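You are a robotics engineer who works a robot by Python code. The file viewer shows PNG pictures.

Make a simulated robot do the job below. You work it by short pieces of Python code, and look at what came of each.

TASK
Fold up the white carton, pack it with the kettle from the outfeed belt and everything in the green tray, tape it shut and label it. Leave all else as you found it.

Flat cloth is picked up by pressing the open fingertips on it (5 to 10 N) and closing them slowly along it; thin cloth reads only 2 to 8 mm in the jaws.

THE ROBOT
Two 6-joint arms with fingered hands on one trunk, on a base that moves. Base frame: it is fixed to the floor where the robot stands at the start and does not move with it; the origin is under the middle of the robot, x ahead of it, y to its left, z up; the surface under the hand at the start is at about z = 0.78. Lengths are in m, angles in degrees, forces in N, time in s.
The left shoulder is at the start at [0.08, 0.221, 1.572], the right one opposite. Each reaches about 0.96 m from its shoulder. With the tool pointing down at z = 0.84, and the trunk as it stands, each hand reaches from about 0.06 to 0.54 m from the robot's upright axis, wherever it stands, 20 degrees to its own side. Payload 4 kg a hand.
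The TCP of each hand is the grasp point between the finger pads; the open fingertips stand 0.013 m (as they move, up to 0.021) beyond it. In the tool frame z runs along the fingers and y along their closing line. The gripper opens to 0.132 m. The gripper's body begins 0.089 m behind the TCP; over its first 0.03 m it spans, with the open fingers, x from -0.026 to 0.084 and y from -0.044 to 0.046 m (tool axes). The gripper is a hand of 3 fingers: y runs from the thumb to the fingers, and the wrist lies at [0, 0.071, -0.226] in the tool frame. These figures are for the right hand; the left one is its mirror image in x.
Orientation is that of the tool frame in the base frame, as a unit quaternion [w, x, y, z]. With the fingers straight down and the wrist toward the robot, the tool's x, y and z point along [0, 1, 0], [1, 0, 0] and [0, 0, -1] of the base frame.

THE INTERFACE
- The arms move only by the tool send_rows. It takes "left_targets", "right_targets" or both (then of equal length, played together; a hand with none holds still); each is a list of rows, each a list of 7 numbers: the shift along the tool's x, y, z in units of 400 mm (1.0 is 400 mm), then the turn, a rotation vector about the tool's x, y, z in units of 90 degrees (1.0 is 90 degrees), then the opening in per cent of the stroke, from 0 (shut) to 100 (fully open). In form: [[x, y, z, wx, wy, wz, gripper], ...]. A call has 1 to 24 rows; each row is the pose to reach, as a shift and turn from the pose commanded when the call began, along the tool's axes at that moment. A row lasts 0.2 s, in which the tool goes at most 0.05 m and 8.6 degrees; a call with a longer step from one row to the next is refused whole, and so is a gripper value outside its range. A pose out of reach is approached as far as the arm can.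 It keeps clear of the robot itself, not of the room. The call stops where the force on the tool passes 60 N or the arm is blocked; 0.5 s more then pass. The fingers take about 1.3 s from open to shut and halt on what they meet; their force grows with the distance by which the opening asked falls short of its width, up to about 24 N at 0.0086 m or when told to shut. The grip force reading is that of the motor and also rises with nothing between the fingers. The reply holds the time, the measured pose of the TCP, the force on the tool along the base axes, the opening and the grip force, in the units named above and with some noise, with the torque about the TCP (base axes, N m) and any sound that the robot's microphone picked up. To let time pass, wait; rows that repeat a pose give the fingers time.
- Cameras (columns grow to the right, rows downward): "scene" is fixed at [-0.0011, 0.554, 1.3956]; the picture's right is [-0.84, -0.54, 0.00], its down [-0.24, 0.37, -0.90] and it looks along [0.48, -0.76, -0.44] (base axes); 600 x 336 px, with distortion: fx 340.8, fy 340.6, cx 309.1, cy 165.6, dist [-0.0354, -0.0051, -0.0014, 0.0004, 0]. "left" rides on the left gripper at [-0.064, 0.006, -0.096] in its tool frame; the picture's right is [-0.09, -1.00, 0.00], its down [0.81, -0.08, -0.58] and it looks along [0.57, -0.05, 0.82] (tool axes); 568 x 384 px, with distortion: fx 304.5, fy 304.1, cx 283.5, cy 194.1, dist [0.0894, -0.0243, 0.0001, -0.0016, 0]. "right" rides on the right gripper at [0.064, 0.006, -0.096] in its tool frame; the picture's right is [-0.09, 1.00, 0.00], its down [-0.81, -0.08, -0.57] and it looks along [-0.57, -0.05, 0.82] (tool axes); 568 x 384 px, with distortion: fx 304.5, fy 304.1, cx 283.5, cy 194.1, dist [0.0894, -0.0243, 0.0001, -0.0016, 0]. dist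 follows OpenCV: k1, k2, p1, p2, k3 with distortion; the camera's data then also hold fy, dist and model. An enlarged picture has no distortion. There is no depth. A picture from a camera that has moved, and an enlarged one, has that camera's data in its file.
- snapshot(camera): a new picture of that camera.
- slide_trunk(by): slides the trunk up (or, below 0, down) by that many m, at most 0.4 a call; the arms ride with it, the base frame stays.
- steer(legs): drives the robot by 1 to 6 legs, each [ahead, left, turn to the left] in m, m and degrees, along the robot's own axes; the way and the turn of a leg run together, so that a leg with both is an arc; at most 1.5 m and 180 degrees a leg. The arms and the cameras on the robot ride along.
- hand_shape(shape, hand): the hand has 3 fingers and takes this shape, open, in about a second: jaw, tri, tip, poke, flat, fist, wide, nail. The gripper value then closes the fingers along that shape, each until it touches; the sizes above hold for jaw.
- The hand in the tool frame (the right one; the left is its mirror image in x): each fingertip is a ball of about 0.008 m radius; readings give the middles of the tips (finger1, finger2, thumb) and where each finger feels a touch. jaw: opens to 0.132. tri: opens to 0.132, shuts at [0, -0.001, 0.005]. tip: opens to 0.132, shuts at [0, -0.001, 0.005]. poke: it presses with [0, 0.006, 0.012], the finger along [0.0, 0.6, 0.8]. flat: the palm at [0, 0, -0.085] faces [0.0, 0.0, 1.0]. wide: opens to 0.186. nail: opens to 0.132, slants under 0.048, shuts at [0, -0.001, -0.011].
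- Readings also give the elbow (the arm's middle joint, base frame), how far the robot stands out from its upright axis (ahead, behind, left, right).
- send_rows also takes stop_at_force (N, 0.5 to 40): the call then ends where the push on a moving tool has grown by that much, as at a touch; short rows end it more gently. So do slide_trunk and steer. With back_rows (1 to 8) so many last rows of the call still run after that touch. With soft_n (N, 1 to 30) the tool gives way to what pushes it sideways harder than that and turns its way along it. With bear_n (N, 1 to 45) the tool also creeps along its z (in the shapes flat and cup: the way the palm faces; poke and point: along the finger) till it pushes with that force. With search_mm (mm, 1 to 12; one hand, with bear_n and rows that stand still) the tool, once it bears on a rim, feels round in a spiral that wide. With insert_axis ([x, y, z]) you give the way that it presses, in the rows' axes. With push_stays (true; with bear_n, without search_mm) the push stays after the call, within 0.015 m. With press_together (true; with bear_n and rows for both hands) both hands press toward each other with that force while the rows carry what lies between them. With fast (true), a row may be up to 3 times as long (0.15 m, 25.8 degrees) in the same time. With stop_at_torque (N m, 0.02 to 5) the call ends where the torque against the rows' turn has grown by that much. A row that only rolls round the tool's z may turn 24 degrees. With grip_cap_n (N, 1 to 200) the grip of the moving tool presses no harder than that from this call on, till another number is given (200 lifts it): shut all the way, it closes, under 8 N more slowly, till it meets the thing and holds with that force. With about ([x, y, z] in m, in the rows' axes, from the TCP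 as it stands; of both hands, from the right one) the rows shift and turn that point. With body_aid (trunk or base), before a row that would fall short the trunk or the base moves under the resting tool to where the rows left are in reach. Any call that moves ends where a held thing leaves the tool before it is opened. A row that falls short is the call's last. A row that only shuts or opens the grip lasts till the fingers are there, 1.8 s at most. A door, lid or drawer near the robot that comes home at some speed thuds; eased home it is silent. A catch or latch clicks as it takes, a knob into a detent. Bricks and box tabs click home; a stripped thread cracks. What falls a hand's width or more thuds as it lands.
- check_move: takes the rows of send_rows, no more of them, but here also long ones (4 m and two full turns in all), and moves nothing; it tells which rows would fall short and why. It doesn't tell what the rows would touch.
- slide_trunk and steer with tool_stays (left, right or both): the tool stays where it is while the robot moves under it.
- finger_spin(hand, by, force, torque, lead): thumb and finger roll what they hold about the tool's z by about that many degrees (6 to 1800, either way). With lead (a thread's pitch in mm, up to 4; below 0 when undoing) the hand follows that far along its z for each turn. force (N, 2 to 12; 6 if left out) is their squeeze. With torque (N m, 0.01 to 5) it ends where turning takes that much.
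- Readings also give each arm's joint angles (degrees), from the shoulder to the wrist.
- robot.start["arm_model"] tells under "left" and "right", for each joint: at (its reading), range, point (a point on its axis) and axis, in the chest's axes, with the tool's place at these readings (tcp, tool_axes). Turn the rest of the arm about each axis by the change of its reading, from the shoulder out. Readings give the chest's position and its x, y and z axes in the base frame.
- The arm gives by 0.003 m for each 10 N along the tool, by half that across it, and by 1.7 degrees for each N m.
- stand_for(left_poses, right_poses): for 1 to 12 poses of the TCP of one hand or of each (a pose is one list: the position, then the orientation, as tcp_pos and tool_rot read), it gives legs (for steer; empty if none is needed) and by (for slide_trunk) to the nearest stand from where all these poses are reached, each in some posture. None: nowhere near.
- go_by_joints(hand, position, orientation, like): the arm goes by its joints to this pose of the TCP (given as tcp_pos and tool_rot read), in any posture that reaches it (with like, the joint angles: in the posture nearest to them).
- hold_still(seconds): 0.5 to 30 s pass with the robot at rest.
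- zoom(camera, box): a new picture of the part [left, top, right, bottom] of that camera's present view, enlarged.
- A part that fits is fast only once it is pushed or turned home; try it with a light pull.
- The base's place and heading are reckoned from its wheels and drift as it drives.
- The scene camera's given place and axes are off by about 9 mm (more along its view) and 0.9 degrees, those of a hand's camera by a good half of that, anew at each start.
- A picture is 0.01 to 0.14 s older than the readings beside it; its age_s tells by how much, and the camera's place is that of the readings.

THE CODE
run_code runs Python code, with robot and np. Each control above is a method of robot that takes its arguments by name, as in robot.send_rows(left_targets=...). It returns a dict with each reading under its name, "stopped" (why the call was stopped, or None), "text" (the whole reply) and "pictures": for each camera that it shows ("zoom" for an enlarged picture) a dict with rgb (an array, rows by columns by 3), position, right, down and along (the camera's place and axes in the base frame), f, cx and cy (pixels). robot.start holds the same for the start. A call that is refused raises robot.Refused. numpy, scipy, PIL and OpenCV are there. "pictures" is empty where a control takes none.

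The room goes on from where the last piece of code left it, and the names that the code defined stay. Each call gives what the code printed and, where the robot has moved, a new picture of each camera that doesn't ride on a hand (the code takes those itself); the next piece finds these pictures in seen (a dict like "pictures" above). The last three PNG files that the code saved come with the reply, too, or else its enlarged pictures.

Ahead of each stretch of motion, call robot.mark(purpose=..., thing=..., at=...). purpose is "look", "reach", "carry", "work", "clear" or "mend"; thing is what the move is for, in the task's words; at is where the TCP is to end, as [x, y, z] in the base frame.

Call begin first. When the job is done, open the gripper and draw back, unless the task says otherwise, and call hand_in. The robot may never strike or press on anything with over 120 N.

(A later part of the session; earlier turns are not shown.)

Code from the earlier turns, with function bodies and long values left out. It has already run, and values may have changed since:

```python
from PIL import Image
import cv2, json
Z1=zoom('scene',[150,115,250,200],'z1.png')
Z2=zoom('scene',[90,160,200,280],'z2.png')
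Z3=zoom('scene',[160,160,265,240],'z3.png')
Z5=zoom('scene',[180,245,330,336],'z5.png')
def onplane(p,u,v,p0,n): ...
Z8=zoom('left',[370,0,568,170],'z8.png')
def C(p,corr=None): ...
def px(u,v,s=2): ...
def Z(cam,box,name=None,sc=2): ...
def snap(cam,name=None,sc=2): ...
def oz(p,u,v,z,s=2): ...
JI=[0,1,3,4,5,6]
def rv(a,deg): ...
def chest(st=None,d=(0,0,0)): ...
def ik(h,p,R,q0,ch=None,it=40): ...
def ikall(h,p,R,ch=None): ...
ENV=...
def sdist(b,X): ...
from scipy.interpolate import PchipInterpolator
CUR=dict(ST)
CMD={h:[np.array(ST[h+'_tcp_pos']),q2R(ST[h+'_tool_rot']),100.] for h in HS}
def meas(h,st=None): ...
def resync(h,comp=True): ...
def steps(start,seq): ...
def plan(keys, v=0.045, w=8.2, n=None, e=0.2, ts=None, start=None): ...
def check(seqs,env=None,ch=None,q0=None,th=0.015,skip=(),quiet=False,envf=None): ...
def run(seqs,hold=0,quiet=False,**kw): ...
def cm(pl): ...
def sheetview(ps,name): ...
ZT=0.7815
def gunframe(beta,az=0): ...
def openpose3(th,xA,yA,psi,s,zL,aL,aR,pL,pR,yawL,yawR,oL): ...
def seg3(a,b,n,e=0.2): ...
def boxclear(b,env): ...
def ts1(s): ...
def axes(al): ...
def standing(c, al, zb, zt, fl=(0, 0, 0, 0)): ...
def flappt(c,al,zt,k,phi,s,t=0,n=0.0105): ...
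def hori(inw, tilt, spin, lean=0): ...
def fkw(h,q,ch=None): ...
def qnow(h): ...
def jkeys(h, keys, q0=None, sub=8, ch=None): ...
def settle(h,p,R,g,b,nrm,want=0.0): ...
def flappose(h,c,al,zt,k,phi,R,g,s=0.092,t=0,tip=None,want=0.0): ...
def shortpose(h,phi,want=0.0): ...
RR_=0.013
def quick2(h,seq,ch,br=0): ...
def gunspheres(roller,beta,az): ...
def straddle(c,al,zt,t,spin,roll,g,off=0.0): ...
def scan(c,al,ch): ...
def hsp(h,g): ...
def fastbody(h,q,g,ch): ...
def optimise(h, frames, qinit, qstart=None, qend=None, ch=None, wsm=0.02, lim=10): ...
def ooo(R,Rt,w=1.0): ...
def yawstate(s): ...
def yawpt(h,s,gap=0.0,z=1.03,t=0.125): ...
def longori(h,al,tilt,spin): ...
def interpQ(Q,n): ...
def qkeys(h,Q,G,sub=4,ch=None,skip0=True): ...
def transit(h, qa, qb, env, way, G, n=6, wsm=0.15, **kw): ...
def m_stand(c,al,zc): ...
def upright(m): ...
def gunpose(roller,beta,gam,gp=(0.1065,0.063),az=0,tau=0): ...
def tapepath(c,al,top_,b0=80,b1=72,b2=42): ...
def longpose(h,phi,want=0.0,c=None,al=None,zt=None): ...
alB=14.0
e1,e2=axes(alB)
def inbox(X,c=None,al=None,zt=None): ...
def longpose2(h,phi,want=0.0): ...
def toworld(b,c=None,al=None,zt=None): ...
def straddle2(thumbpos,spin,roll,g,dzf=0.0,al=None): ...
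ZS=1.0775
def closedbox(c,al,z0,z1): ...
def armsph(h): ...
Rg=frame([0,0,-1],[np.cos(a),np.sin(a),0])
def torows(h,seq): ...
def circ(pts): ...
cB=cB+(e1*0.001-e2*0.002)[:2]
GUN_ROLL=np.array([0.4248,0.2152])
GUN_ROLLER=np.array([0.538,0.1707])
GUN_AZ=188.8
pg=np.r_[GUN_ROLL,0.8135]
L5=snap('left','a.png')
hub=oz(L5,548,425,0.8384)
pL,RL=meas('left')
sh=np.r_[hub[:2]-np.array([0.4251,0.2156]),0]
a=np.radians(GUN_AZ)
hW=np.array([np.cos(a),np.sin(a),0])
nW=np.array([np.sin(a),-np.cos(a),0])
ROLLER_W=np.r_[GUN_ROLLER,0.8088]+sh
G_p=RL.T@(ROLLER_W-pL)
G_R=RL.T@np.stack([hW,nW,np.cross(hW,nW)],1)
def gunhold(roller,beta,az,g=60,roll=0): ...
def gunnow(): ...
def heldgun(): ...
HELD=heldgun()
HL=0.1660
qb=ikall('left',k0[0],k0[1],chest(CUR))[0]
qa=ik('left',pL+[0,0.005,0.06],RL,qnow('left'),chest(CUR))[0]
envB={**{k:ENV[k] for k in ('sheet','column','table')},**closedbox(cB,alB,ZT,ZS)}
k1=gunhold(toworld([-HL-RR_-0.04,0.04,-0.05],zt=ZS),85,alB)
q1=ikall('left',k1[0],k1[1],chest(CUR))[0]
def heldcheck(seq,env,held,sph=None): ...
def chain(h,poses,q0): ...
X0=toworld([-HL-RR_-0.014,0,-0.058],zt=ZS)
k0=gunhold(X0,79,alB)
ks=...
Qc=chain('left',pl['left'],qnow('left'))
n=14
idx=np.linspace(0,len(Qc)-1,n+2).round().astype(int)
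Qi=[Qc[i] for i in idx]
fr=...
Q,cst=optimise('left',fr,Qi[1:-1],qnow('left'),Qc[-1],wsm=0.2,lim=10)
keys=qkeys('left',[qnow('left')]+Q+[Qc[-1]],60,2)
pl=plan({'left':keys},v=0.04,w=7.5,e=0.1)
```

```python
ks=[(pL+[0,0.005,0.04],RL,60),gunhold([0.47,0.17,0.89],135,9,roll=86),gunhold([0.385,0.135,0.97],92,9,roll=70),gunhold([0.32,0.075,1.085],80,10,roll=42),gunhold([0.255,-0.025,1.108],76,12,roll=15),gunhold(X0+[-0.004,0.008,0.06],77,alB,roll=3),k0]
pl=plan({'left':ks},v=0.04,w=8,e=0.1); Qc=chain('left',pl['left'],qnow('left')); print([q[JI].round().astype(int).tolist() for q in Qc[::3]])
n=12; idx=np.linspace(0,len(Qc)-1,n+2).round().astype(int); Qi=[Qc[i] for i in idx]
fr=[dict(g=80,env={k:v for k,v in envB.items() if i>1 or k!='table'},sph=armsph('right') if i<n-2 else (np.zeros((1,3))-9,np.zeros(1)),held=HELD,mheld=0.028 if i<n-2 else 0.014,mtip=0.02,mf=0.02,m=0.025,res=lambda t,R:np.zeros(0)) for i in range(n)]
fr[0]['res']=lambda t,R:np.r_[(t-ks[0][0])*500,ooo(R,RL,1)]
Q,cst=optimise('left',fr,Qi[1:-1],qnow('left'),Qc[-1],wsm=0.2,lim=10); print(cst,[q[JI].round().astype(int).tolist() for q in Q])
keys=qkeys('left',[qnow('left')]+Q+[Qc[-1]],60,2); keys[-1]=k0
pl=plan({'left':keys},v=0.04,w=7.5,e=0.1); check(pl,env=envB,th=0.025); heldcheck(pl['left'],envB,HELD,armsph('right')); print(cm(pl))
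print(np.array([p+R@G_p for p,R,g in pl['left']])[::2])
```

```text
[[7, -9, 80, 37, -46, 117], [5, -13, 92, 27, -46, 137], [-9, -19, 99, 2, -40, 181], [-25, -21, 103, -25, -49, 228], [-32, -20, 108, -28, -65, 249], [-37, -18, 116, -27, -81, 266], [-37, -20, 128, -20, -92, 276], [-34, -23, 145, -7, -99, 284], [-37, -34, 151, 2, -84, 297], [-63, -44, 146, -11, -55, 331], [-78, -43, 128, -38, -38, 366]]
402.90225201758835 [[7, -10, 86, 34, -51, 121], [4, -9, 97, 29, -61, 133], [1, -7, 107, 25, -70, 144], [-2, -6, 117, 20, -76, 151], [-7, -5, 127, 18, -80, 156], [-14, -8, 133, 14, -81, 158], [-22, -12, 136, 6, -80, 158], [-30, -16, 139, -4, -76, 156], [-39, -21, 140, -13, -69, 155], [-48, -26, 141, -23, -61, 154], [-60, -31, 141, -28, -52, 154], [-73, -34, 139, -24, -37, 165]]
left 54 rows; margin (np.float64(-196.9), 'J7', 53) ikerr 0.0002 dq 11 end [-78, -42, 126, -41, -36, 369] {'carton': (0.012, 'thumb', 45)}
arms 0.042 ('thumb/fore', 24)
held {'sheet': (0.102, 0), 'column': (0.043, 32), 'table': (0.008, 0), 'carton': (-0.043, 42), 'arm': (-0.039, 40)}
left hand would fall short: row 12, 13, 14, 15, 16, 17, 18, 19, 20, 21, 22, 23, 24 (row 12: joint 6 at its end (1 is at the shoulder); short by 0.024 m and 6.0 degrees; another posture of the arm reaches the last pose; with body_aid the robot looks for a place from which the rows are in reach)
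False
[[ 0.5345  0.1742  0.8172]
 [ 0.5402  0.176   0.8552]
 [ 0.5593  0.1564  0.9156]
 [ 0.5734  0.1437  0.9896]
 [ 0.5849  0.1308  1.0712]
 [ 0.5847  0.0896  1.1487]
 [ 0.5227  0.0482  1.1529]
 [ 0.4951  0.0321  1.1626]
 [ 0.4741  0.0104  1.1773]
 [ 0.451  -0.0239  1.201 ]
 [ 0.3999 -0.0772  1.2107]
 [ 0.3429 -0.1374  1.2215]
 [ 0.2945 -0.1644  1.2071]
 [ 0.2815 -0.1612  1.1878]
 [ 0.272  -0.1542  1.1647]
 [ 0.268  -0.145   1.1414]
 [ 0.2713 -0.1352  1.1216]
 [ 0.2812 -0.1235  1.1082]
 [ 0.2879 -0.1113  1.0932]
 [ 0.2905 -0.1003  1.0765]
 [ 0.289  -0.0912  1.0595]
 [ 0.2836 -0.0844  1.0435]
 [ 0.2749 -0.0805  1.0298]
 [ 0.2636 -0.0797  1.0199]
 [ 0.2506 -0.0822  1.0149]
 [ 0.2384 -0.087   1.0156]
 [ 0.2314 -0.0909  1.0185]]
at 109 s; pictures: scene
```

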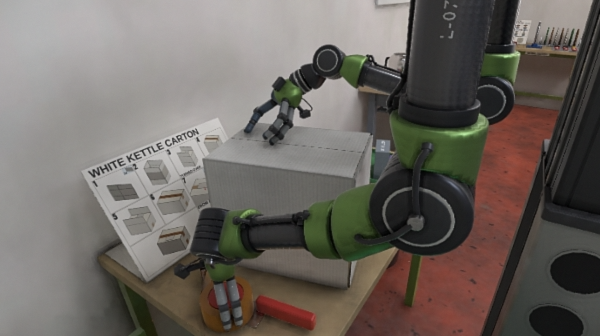

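```python
qb=ikall('left',k0[0],k0[1],chest(CUR))[0]; kk=gunhold(X0+[-0.004,0.004,0.05],78,alB); qb1=ikall('left',kk[0],kk[1],chest(CUR))[0]; print(qb1)
qa=ik('left',pL+[0,0.005,0.035],RL,qnow('left'),chest(CUR))[0]
best=[]
for way in ([[0.40,0.25,1.0],[0.29,0.13,1.15],[0.21,-0.03,1.19]],[[0.36,0.27,0.98],[0.22,0.16,1.1],[0.17,0.0,1.17]]):
    Q,G=transit('left',qa,qb1,{k:v for k,v in envB.items() if k!='table'},way,[80,80],n=12,sph=armsph('right'),held=HELD,mheld=0.028,wsm=0.25)
    keys=qkeys('left',[qnow('left')]+Q+[qb],60,2); keys[-1]=k0
    pl=plan({'left':keys},v=0.04,w=8,e=0.1); check(pl,env=envB,th=0.025); heldcheck(pl['left'],envB,HELD,armsph('right')); print(cm(pl)); best.append(pl)
    print([q[JI].round().astype(int).tolist() for q in Q]); print(np.array([p+R@G_p for p,R,g in pl['left']])[::4].T)
```

```text
[-77.8882 -44.788    0.     134.968  -34.0356 -41.0982   1.8793]
left 44 rows; margin (np.float64(8.0), 'J4', 31) ikerr 0.0002 dq 5 end [-78, -43, 126, -41, -36, 9] {}
arms 0.042 ('tip/fore', 42)
held {'sheet': (0.098, 0), 'column': (0.206, 40), 'table': (0.009, 0), 'carton': (-0.011, 24), 'arm': (0.022, 41)}
True
[[8, -10, 85, 35, -50, 120], [1, -15, 94, 24, -51, 110], [-6, -20, 102, 13, -52, 100], [-13, -25, 109, 2, -54, 91], [-20, -31, 116, -7, -55, 82], [-27, -36, 123, -15, -55, 75], [-34, -41, 130, -23, -55, 67], [-43, -41, 138, -25, -47, 60], [-51, -43, 139, -26, -45, 50], [-59, -44, 139, -26, -42, 40], [-66, -44, 139, -26, -40, 31], [-72, -45, 138, -27, -38, 21], [-76, -47, 136, -28, -39, 11], [-78, -45, 135, -34, -41, 2]]
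[[ 0.5387  0.5233  0.4941  0.4588  0.4235  0.3897  0.3996  0.3588  0.2935  0.2278  0.2249]
 [ 0.1724  0.1644  0.1452  0.1341  0.1248  0.1197  0.0552 -0.0234 -0.0757 -0.098  -0.0876]
 [ 0.8185  0.857   0.8746  0.8995  0.9347  0.9802  1.0817  1.1204  1.1212  1.1017  1.0694]]
left 42 rows; margin (np.float64(8.0), 'J2', 24) ikerr 0.0002 dq 6 end [-78, -43, 126, -41, -36, 9] {'carton': (-0.005, 'tip', 27)}
arms 0.042 ('tip/fore', 39)
held {'sheet': (0.098, 0), 'column': (0.206, 38), 'table': (0.01, 0), 'carton': (-0.013, 26), 'arm': (0.021, 39)}
True
[[8, -10, 85, 35, -50, 120], [1, -16, 92, 26, -48, 110], [-5, -23, 99, 18, -46, 100], [-11, -30, 105, 11, -44, 91], [-19, -37, 111, 5, -43, 82], [-27, -43, 116, 2, -42, 73], [-35, -49, 121, -1, -41, 64], [-44, -54, 125, -2, -40, 56], [-52, -58, 129, -3, -39, 48], [-63, -55, 136, -3, -31, 33], [-67, -52, 136, -10, -33, 24], [-71, -50, 135, -18, -35, 16], [-75, -47, 135, -26, -38, 9], [-78, -45, 135, -34, -41, 2]]
[[ 0.5392  0.5129  0.4624  0.3926  0.3157  0.2457  0.1884  0.1975  0.1955  0.2095  0.231 ]
 [ 0.172   0.1617  0.1374  0.1164  0.0952  0.0788  0.0635 -0.037  -0.0585 -0.078  -0.0918]
 [ 0.8192  0.8521  0.8648  0.8778  0.8967  0.9227  0.9561  1.058   1.0569  1.0609  1.0306]]
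at 109 s; pictures: scene
```

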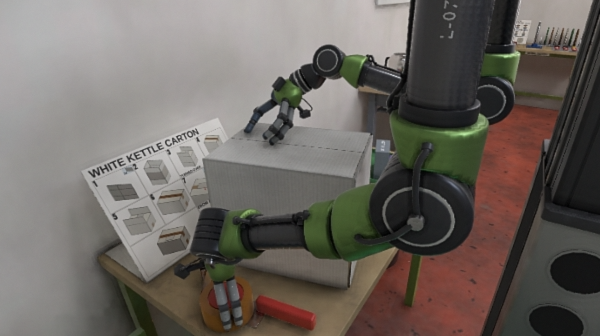

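```python
def refine(h,seq,q0,env,n=26,fix0=1,fix1=1,wsm=0.4,lim=8,G=None,**kw):
    Qc=[np.array(q0,float)]+chain(h,seq,q0); Qa=np.array(Qc); s=np.r_[0,np.cumsum(np.linalg.norm(np.diff(Qa,axis=0)*[1.5,1.5,0,1.5,.8,.8,.6],axis=1)+1e-6)]
    u=np.linspace(0,s[-1],n+2); Qi=list(PchipInterpolator(s,Qa)(u)); Gs=np.interp(u,s,[CMD[h][2]]+[k[2] for k in seq])
    base=dict(mtip=0.02,mf=0.02,m=0.025,marm=0.03); base.update(kw)
    fr=[dict(g=G or Gs[i],env=env,res=lambda t,R:np.zeros(0),**base) for i in range(fix0+1,n+1-fix1)]
    Q,c=optimise(h,fr,Qi[fix0+1:n+1-fix1],Qi[fix0],Qi[n+1-fix1],wsm=wsm,lim=lim)
    keys=qkeys(h,Qi[:fix0+1]+Q+Qi[n+1-fix1:],list(Gs),1); keys[-1]=seq[-1]; return keys,c
out=[]
for pl in best:
    keys,c=refine('left',pl['left'],qnow('left'),{k:v for k,v in envB.items() if k!='table'},n=30,fix0=2,fix1=1,G=80,held=HELD,mheld=0.028,sph=armsph('right'),wsm=0.5)
    p2=plan({'left':keys},v=0.04,w=8.2,e=0.1); check(p2,env=envB,th=0.025); heldcheck(p2['left'],envB,HELD,armsph('right')); print(c,cm(p2)); out.append(p2)
    print(np.array([p+R@G_p for p,R,g in p2['left']])[::4].T)
```

```text
left 41 rows; margin (np.float64(11.0), 'J4', 26) ikerr 0.0000 dq 6 end [-78, -42, 126, -41, -36, 9] {}
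arms 0.042 ('tip/fore', 39)
held {'sheet': (0.098, 0), 'column': (0.208, 37), 'table': (0.01, 0), 'carton': (0.01, 22), 'arm': (0.022, 38)}
196.91003449298944 True
[[ 0.5386  0.5162  0.4887  0.4663  0.4485  0.4341  0.4275  0.3573  0.2719  0.2113  0.2298]
 [ 0.1725  0.1618  0.1477  0.1383  0.1312  0.1243  0.0501 -0.0326 -0.097  -0.0888 -0.0919]
 [ 0.8193  0.8538  0.8787  0.9179  0.9712  1.0383  1.1211  1.122   1.1224  1.0531  1.0195]]
left 34 rows; margin (np.float64(4.6), 'J4', 21) ikerr 0.0002 dq 6 end [-78, -42, 126, -41, -36, 9] {}
arms 0.041 ('tip/fore', 32)
held {'sheet': (0.099, 0), 'column': (0.208, 32), 'table': (0.013, 0), 'carton': (0.011, 32), 'arm': (0.022, 31)}
228.93276016364993 True
[[ 0.5391  0.4367  0.3199  0.2461  0.1942  0.1807  0.1936  0.2053  0.2313]
 [ 0.1723  0.1277  0.0986  0.0781  0.0635  0.0155 -0.0355 -0.0676 -0.092 ]
 [ 0.8226  0.8253  0.8326  0.8804  0.9489  1.0518  1.0583  1.0451  1.0379]]
at 109 s; pictures: scene
```

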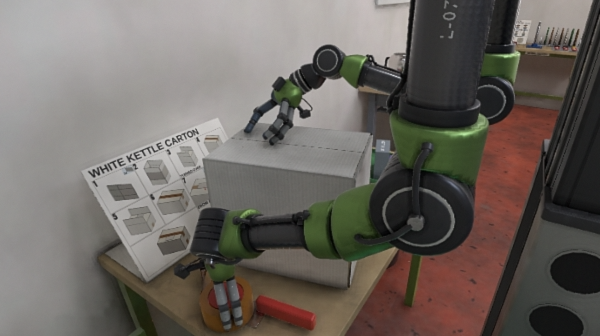

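```python
seq=[(p+np.array([-0.004,0.012,0.012])*np.exp(-((i-21)/6.)**2),R,60) for i,(p,R,g) in enumerate(out[0]['left'])]; seq[-1]=k0
pl={'left':seq}; check(pl,env=envB,th=0.025); heldcheck(seq,envB,HELD,armsph('right')); print(steps(tuple(CMD['left']),seq))
GUNPATH=[tuple(CMD['left'])]+list(seq)
robot.mark(purpose='carry',thing='tape gun',at=[float(x) for x in k0[0]])
r=run({'left':seq[:17]},hold=2)
L6=snap('left'); Image.fromarray(np.hstack([L5['rgb'],L6['rgb']])).save('a.png')
```

```text
left 41 rows; margin (np.float64(9.6), 'J4', 25) ikerr 0.0000 dq 6 end [-78, -42, 126, -41, -36, 9] {}
arms 0.042 ('tip/fore', 39)
held {'sheet': (0.098, 0), 'column': (0.208, 37), 'table': (0.01, 0), 'carton': (0.012, 39), 'arm': (0.022, 38)}
(np.float64(0.03891078704786637), np.float64(6.65111357391321))
  >> left_mean force: [-0.12, 0.15, -3.16]
  >> left_touch: [[-0.0091, 0.0538, 0.0062], [0.0111, 0.0533, 0.0053], [0.0014, -0.0507, 0.0042]]
  >> right_mean force: [-0.92, -0.63, 14.84]
  >> right_touch: [[0.0167, 0.051, 0.0139], -, [0.0049, -0.0554, 0.0129]]
t 112.9
l tcp [0.4154 0.2294 1.0478] err [-0.3 -0.3 -1. ] 0.5 deg F [-0.1, -0.1, -4.2] T [-0.08, -0.03, -0.02] w 0.0984 gf 24.0 q [-19, -34, 121, -11, -48, 78]
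at 113 s; pictures: scene, a.png
```

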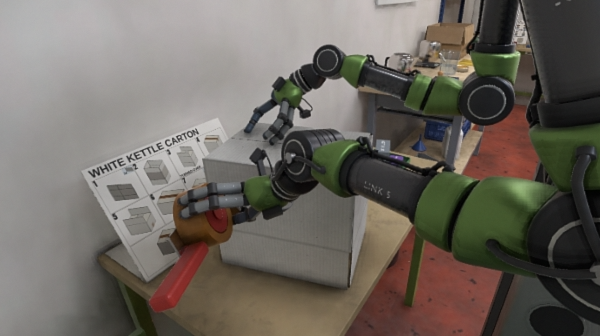

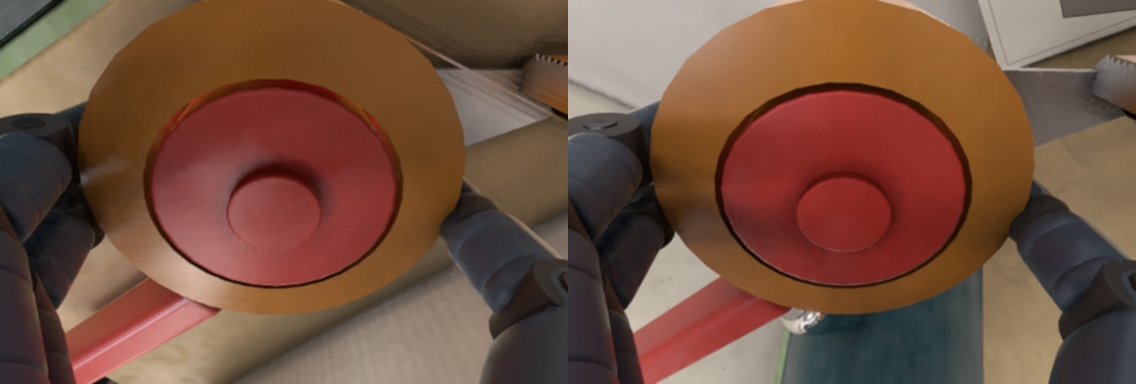

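```python
r=run({'left':seq[17:]},hold=2)
L6=snap('left'); R6=snap('right'); Image.fromarray(np.hstack([L6['rgb'],R6['rgb']])).save('c.png')
X,Rw=gunnow(); print(X,inbox(X,zt=ZS),Rw[:,2]@e2)
Za5=Z('scene',[320,110,420,210],'a.png')
```

```text
>> left_touch: [[-0.0104, 0.0539, 0.0066], [0.0105, 0.0526, 0.0047], [0.0, -0.051, 0.0046]]
  >> right_touch: [[0.0164, 0.0512, 0.0147], -, [0.005, -0.0561, 0.013]]
  >> left_mean force: [0.21, -0.15, -4.43]
  >> left_touch: [[-0.01, 0.0541, 0.0057], [0.0121, 0.0525, 0.0052], [0.0007, -0.0521, 0.0033]]
  >> right_mean force: [-0.11, -0.02, 14.82]
  >> right_touch: [[0.0161, 0.051, 0.0141], -, [0.006, -0.0549, 0.0131]]
t 118.8
l tcp [ 0.1891 -0.0925  1.1352] err [-1.5  2.6  1.2] 0.4 deg F [-1.3, 0.6, -4.4] T [0.02, 0.05, 0.01] w 0.0983 gf 23.9 q [-81, -43, 126, -44, -37, 13]
[ 0.2289 -0.0899  1.0209] [[-0.1934  0.0021 -0.0566]] -0.9999797032888514
at 119 s; pictures: scene, c.png, a.png
```

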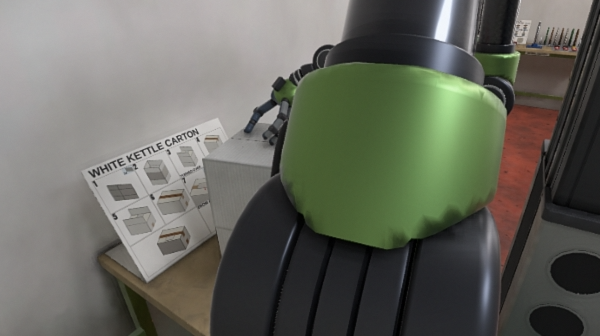

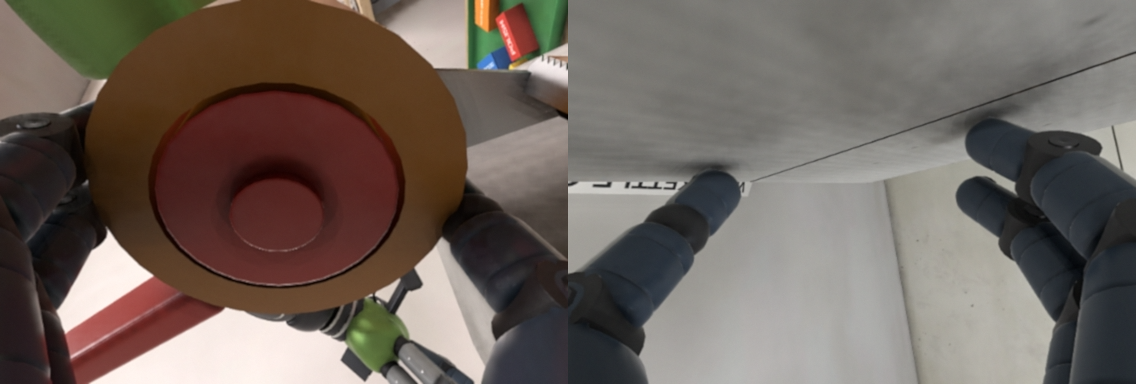

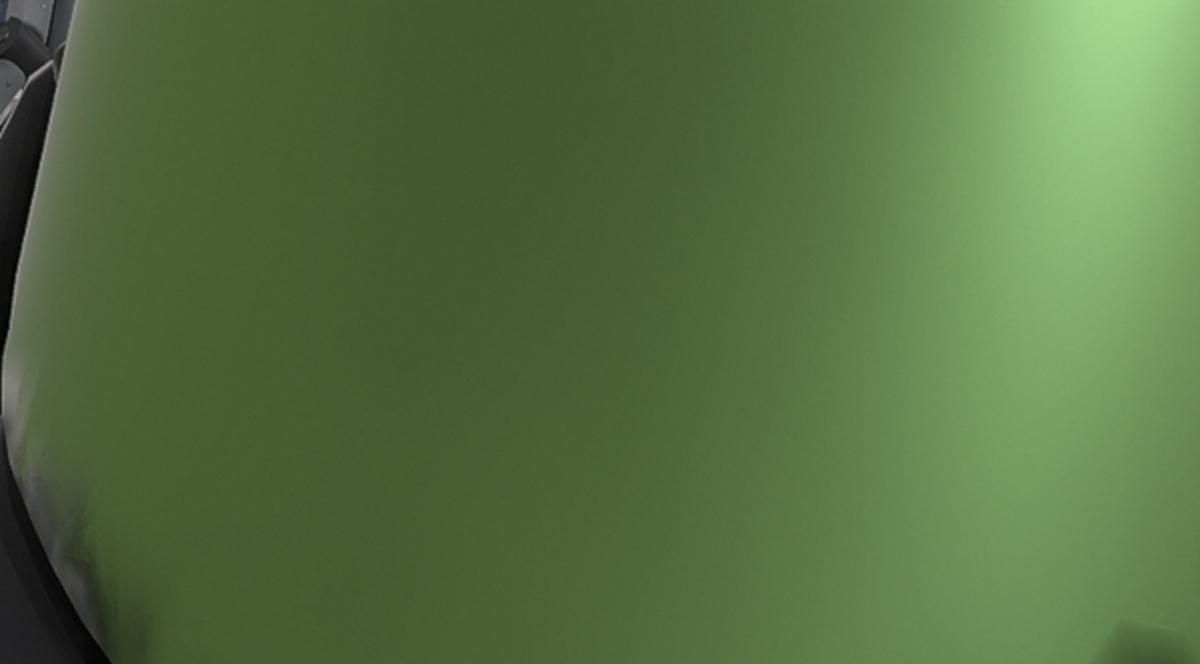

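```python
import inspect, time
a=snap('scene','a.png'); b=snap('left','b.png'); c=snap('right','c.png')
```

```text
at 119 s; pictures: a.png, b.png, c.png
```

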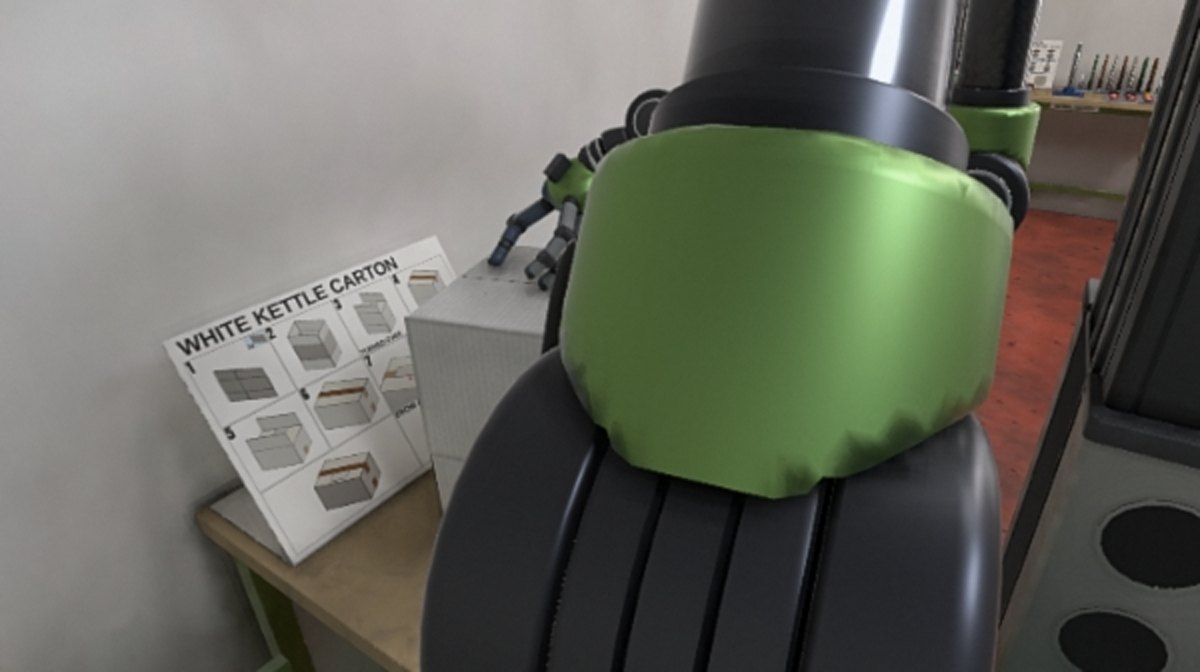

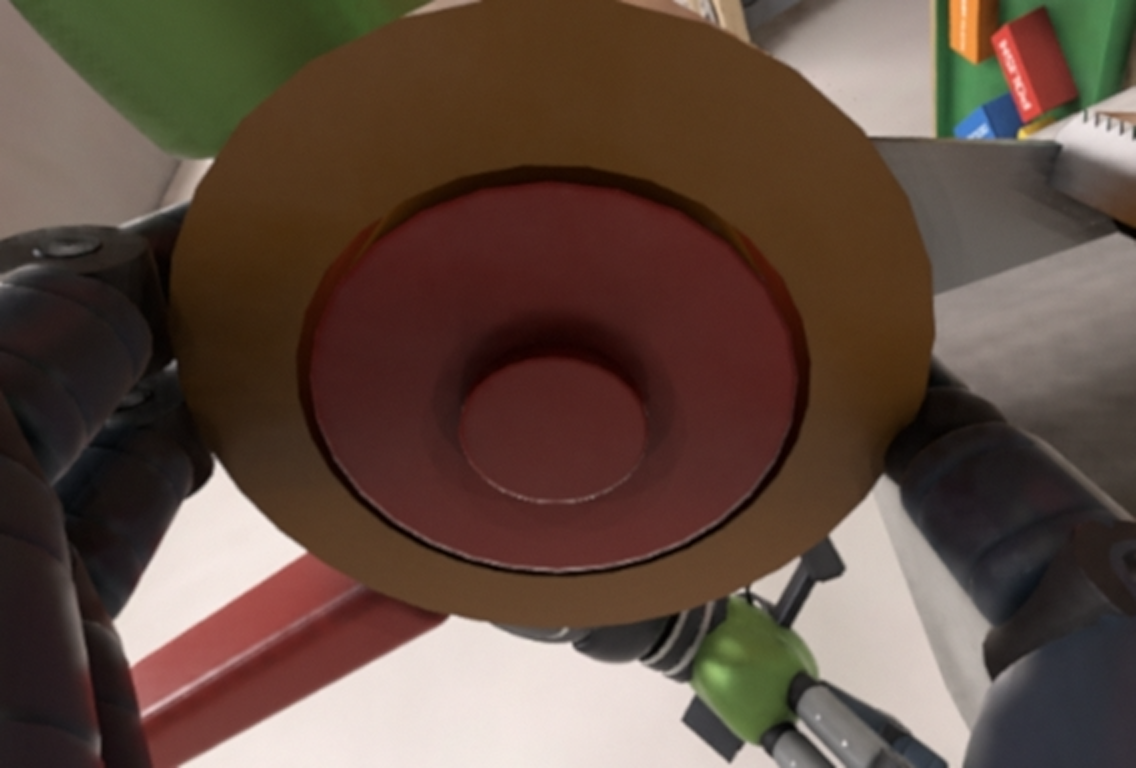

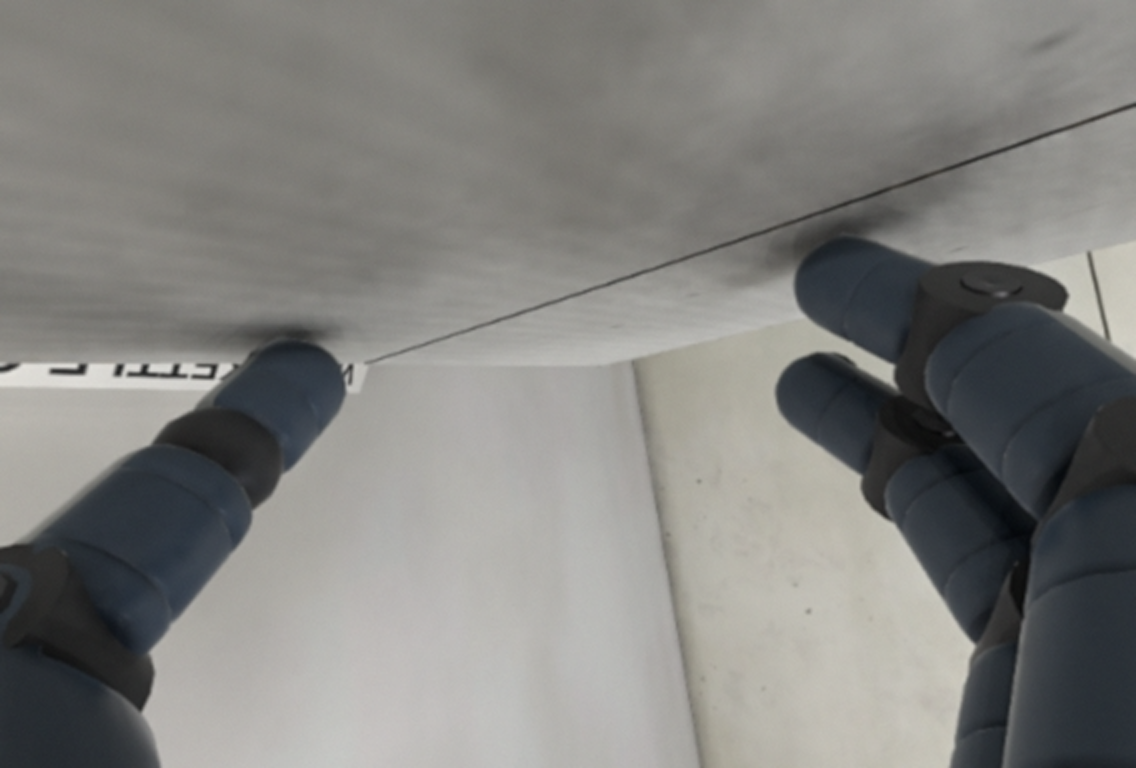

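```python
import os,glob
print(os.getcwd())
for f_ in sorted(glob.glob('*.png'),key=os.path.getmtime): print(f_,Image.open(f_).size,end='; ')
print()
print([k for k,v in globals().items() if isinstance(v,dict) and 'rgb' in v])
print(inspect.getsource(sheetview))
```

```text
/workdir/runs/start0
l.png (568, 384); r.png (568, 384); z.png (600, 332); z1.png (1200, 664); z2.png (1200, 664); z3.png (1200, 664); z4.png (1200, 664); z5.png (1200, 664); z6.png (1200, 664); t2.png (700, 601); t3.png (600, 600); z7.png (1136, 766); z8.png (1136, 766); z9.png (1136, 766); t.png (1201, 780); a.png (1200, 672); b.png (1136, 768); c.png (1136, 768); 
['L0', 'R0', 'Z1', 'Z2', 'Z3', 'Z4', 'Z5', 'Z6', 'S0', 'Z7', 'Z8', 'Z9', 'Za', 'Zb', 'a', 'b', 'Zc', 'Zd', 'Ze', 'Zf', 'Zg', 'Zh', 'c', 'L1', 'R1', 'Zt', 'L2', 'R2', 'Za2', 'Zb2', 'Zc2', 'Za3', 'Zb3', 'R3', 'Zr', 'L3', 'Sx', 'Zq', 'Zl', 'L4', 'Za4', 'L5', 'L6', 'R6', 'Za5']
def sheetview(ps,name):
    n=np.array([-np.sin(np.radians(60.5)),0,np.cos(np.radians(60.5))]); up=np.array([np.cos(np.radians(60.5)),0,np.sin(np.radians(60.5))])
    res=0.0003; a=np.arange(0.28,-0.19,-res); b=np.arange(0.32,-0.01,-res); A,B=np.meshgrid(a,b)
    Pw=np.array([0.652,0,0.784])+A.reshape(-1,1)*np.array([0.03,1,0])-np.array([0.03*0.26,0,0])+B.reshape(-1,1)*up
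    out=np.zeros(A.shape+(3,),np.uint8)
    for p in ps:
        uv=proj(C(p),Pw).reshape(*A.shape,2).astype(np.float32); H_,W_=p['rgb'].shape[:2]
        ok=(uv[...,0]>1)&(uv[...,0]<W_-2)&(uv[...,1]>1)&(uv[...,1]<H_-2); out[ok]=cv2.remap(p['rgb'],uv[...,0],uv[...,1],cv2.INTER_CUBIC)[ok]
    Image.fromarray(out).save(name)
at 119 s; pictures: none, as the robot has not moved
```

```python
ks=['L0', 'R0', 'Z1', 'Z2', 'Z3', 'Z4', 'Z5', 'Z6', 'S0', 'Z7', 'Z8', 'Z9', 'Za', 'Zb', 'Zc', 'Zd', 'Ze', 'Zf', 'Zg', 'Zh', 'L1', 'R1', 'Zt', 'L2', 'R2', 'Za2', 'Zb2', 'Zc2', 'Za3', 'Zb3', 'R3', 'Zr', 'L3', 'Sx', 'Zq', 'Zl', 'L4', 'Za4', 'L5', 'L6', 'R6', 'Za5']
def sheet(ks,name,w=300,h=200,nc=6):
    ims=[]
    for k in ks:
        im=cv2.resize(globals()[k]['rgb'],(w,h),interpolation=cv2.INTER_AREA).copy(); cv2.putText(im,k,(5,20),0,0.7,(255,255,0),2); ims.append(im)
    while len(ims)%nc: ims.append(np.zeros_like(ims[0]))
    Image.fromarray(np.vstack([np.hstack(ims[i:i+nc]) for i in range(0,len(ims),nc)])).save(name)
sheet(ks,'a.png')
```

```text
at 119 s; pictures: a.png
```

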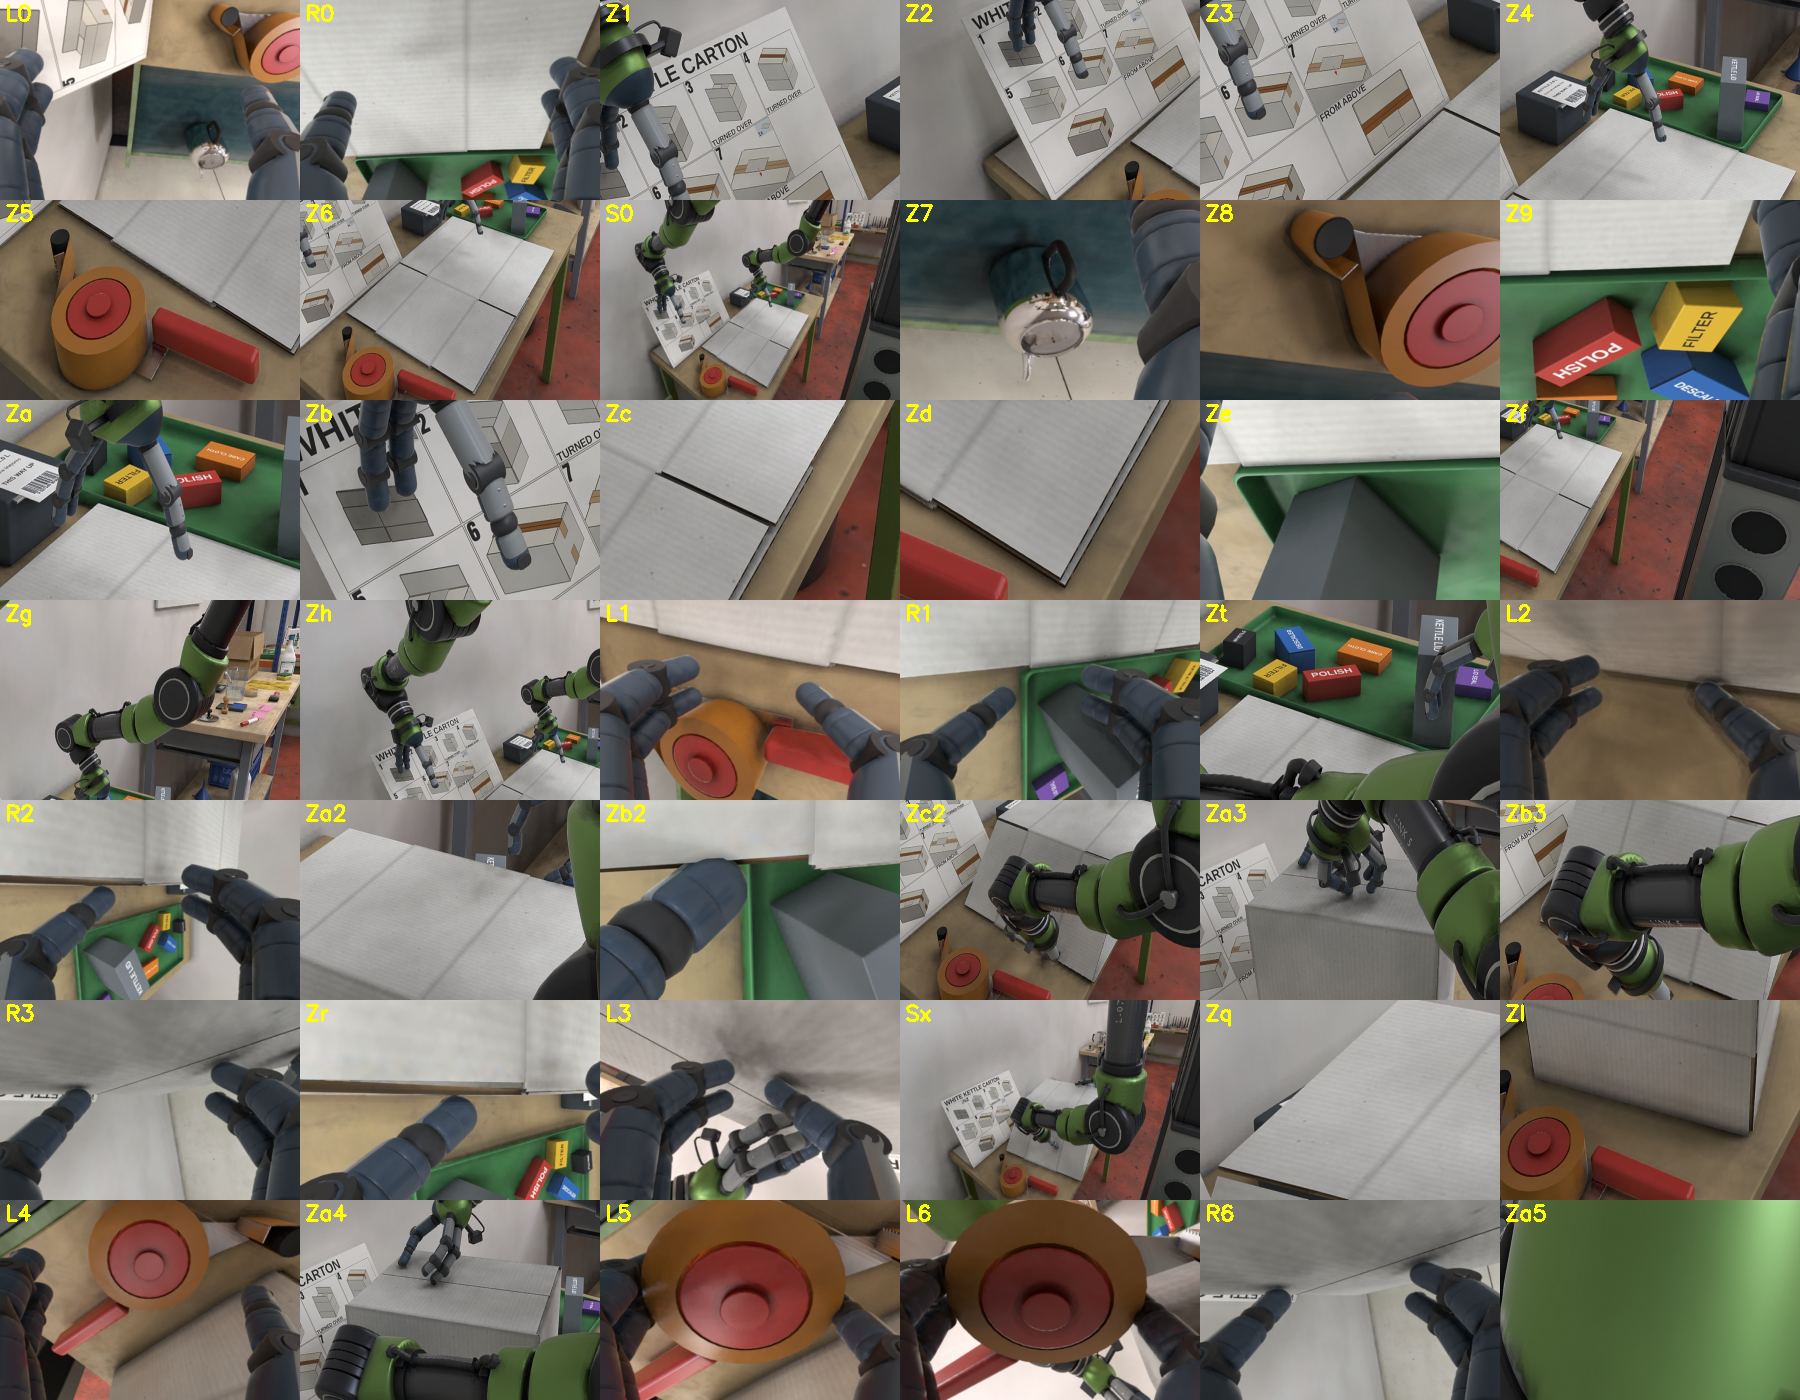

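```python
def big(p,name,sc=2): Image.fromarray(cv2.resize(p['rgb'],None,fx=sc,fy=sc,interpolation=cv2.INTER_CUBIC)).save(name)
big(Z8,'a.png'); big(Z5,'b.png'); sheetview([Z1,Z2,Z3],'c.png')
```

```text
at 119 s; pictures: a.png, b.png, c.png
```

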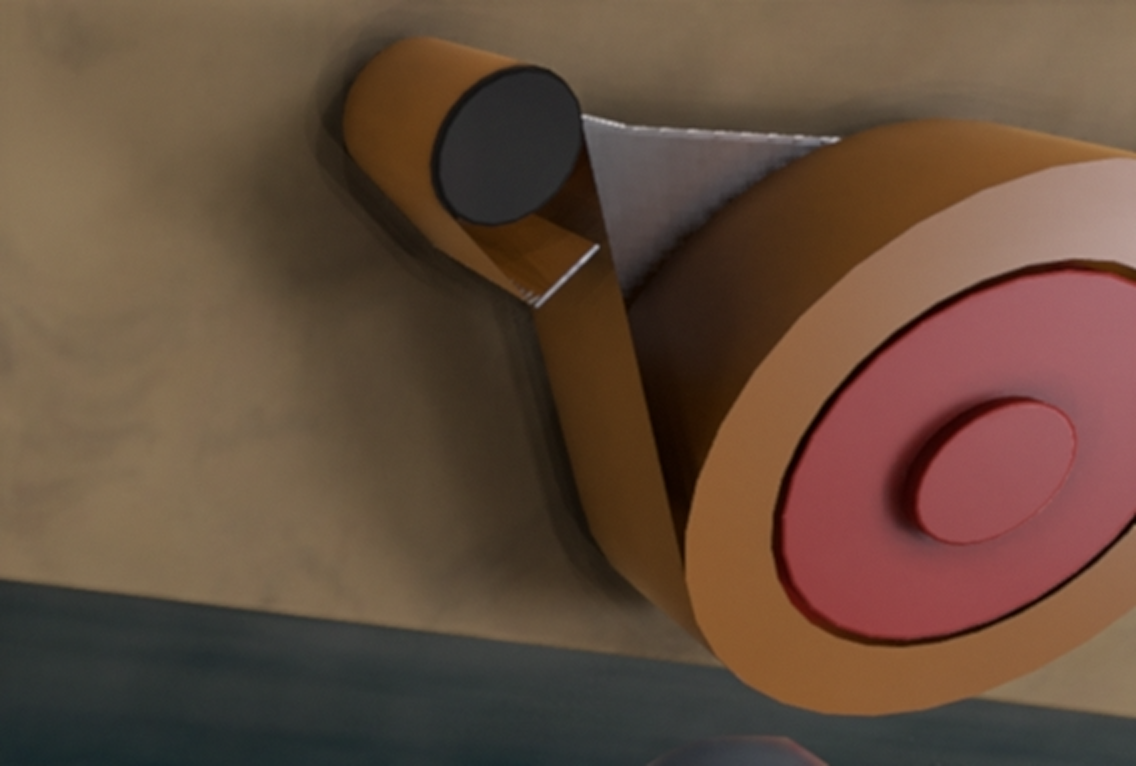

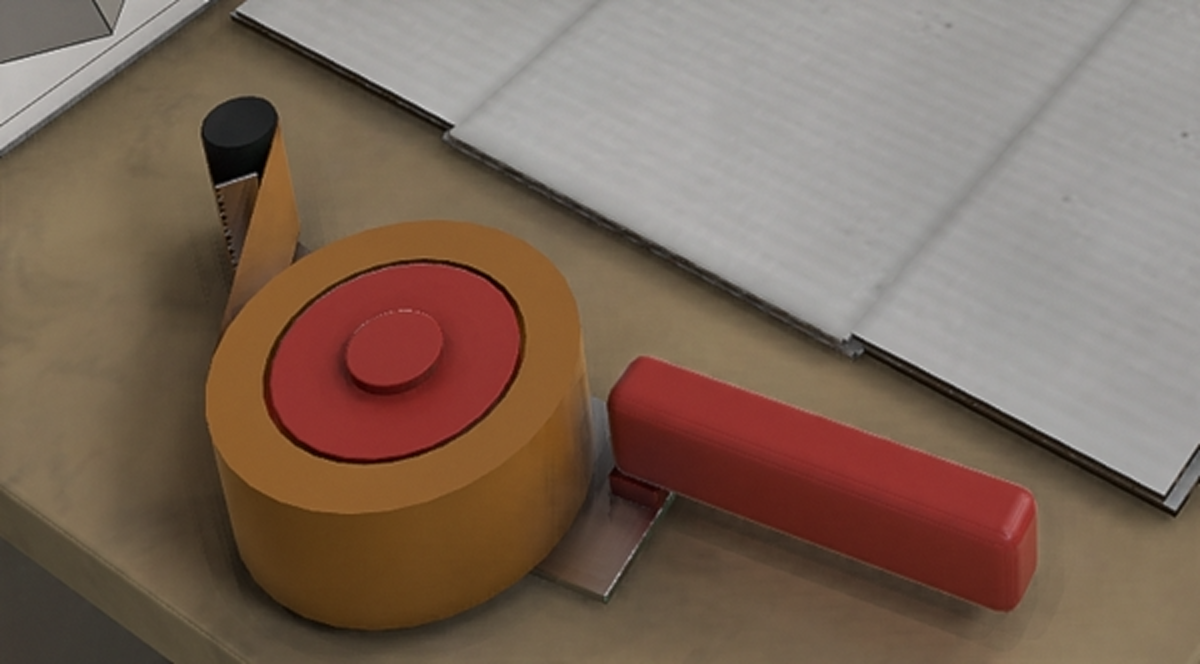

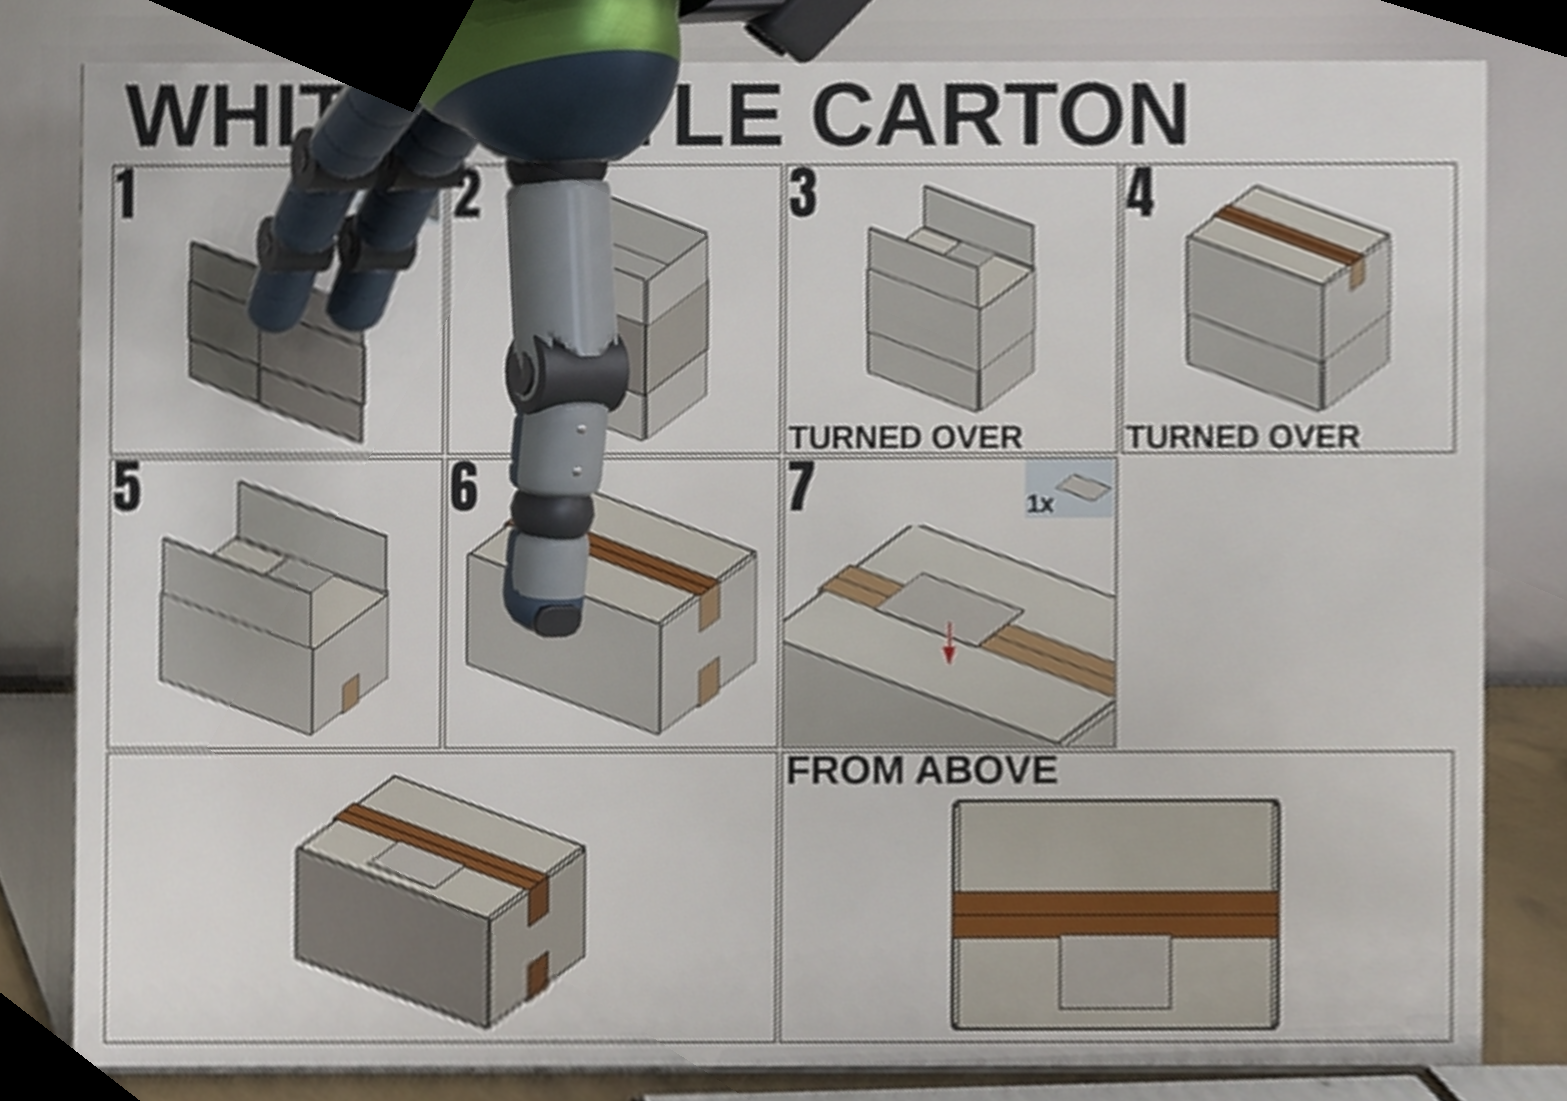

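```python
Lb=snap('left')
rp,Rw=gunnow(); print('roller',inbox(rp),'h',Rw[:,0]@axes(alB)[0],Rw[:,0][2], 'axis',Rw[:,2])
for off in (0.024,0.028):
  for u,v in [(875,138),(1060,143),(935,295),(1115,232),(1085,112),(1136,135)]:
    ax=Rw[:,2] if Rw[:,2]@CMD['left'][1][:,2]>0 else -Rw[:,2]
    X=onplane(C(Lb),*px(u,v),rp+ax*off,ax); print(off,(u,v),((X-rp)@Rw).round(4),inbox(X).round(4))
# from the picture on the table
h0=axes(188.8)[0]; n0=np.array([0.425-0.538,0.215-0.171,0]); n0-=h0*(n0@h0); n0/=np.linalg.norm(n0)
for u,v in [(585,117),(625,127),(840,140),(625,298)]:
    X=oz(Z8,u,v,ZT+0.004); d=X-np.array([0.538,0.171,0]); print((u,v),round(d@h0,4),round(d@n0,4))
```

```text
roller [[-0.1934  0.0021 -0.0556]] h 0.18762406011027763 0.9822214110980577 axis [ 0.2416 -0.9704  0.0064]
0.024 (875, 138) [0.0422 0.0442 0.024 ] [[-0.2289 -0.0216 -0.0057]]
0.024 (1060, 143) [0.0174 0.0217 0.024 ] [[-0.2115 -0.0217 -0.0342]]
0.024 (935, 295) [0.0453 0.0053 0.024 ] [[-0.1901 -0.0216 -0.0099]]
0.024 (1115, 232) [ 0.014  -0.0031  0.024 ] [[-0.1877 -0.0218 -0.0422]]
0.024 (1085, 112) [0.0128 0.0245 0.024 ] [[-0.2151 -0.0218 -0.0383]]
0.024 (1136, 135) [0.007  0.0145 0.024 ] [[-0.2064 -0.0218 -0.0458]]
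0.028 (875, 138) [0.0414 0.0422 0.028 ] [[-0.2272 -0.0256 -0.0069]]
0.028 (1060, 143) [0.0157 0.019  0.028 ] [[-0.2092 -0.0258 -0.0364]]
0.028 (935, 295) [0.0446 0.0021 0.028 ] [[-0.1871 -0.0256 -0.0113]]
0.028 (1115, 232) [ 0.0122 -0.0066  0.028 ] [[-0.1846 -0.0258 -0.0447]]
0.028 (1085, 112) [0.011 0.022 0.028] [[-0.2129 -0.0258 -0.0405]]
0.028 (1136, 135) [0.005  0.0116 0.028 ] [[-0.2039 -0.0258 -0.0483]]
(585, 117) 0.0367 0.0036
(625, 127) 0.0452 0.0058
(840, 140) 0.089 0.0106
(625, 298) 0.0539 0.0388
at 119 s; pictures: none, as the robot has not moved
```

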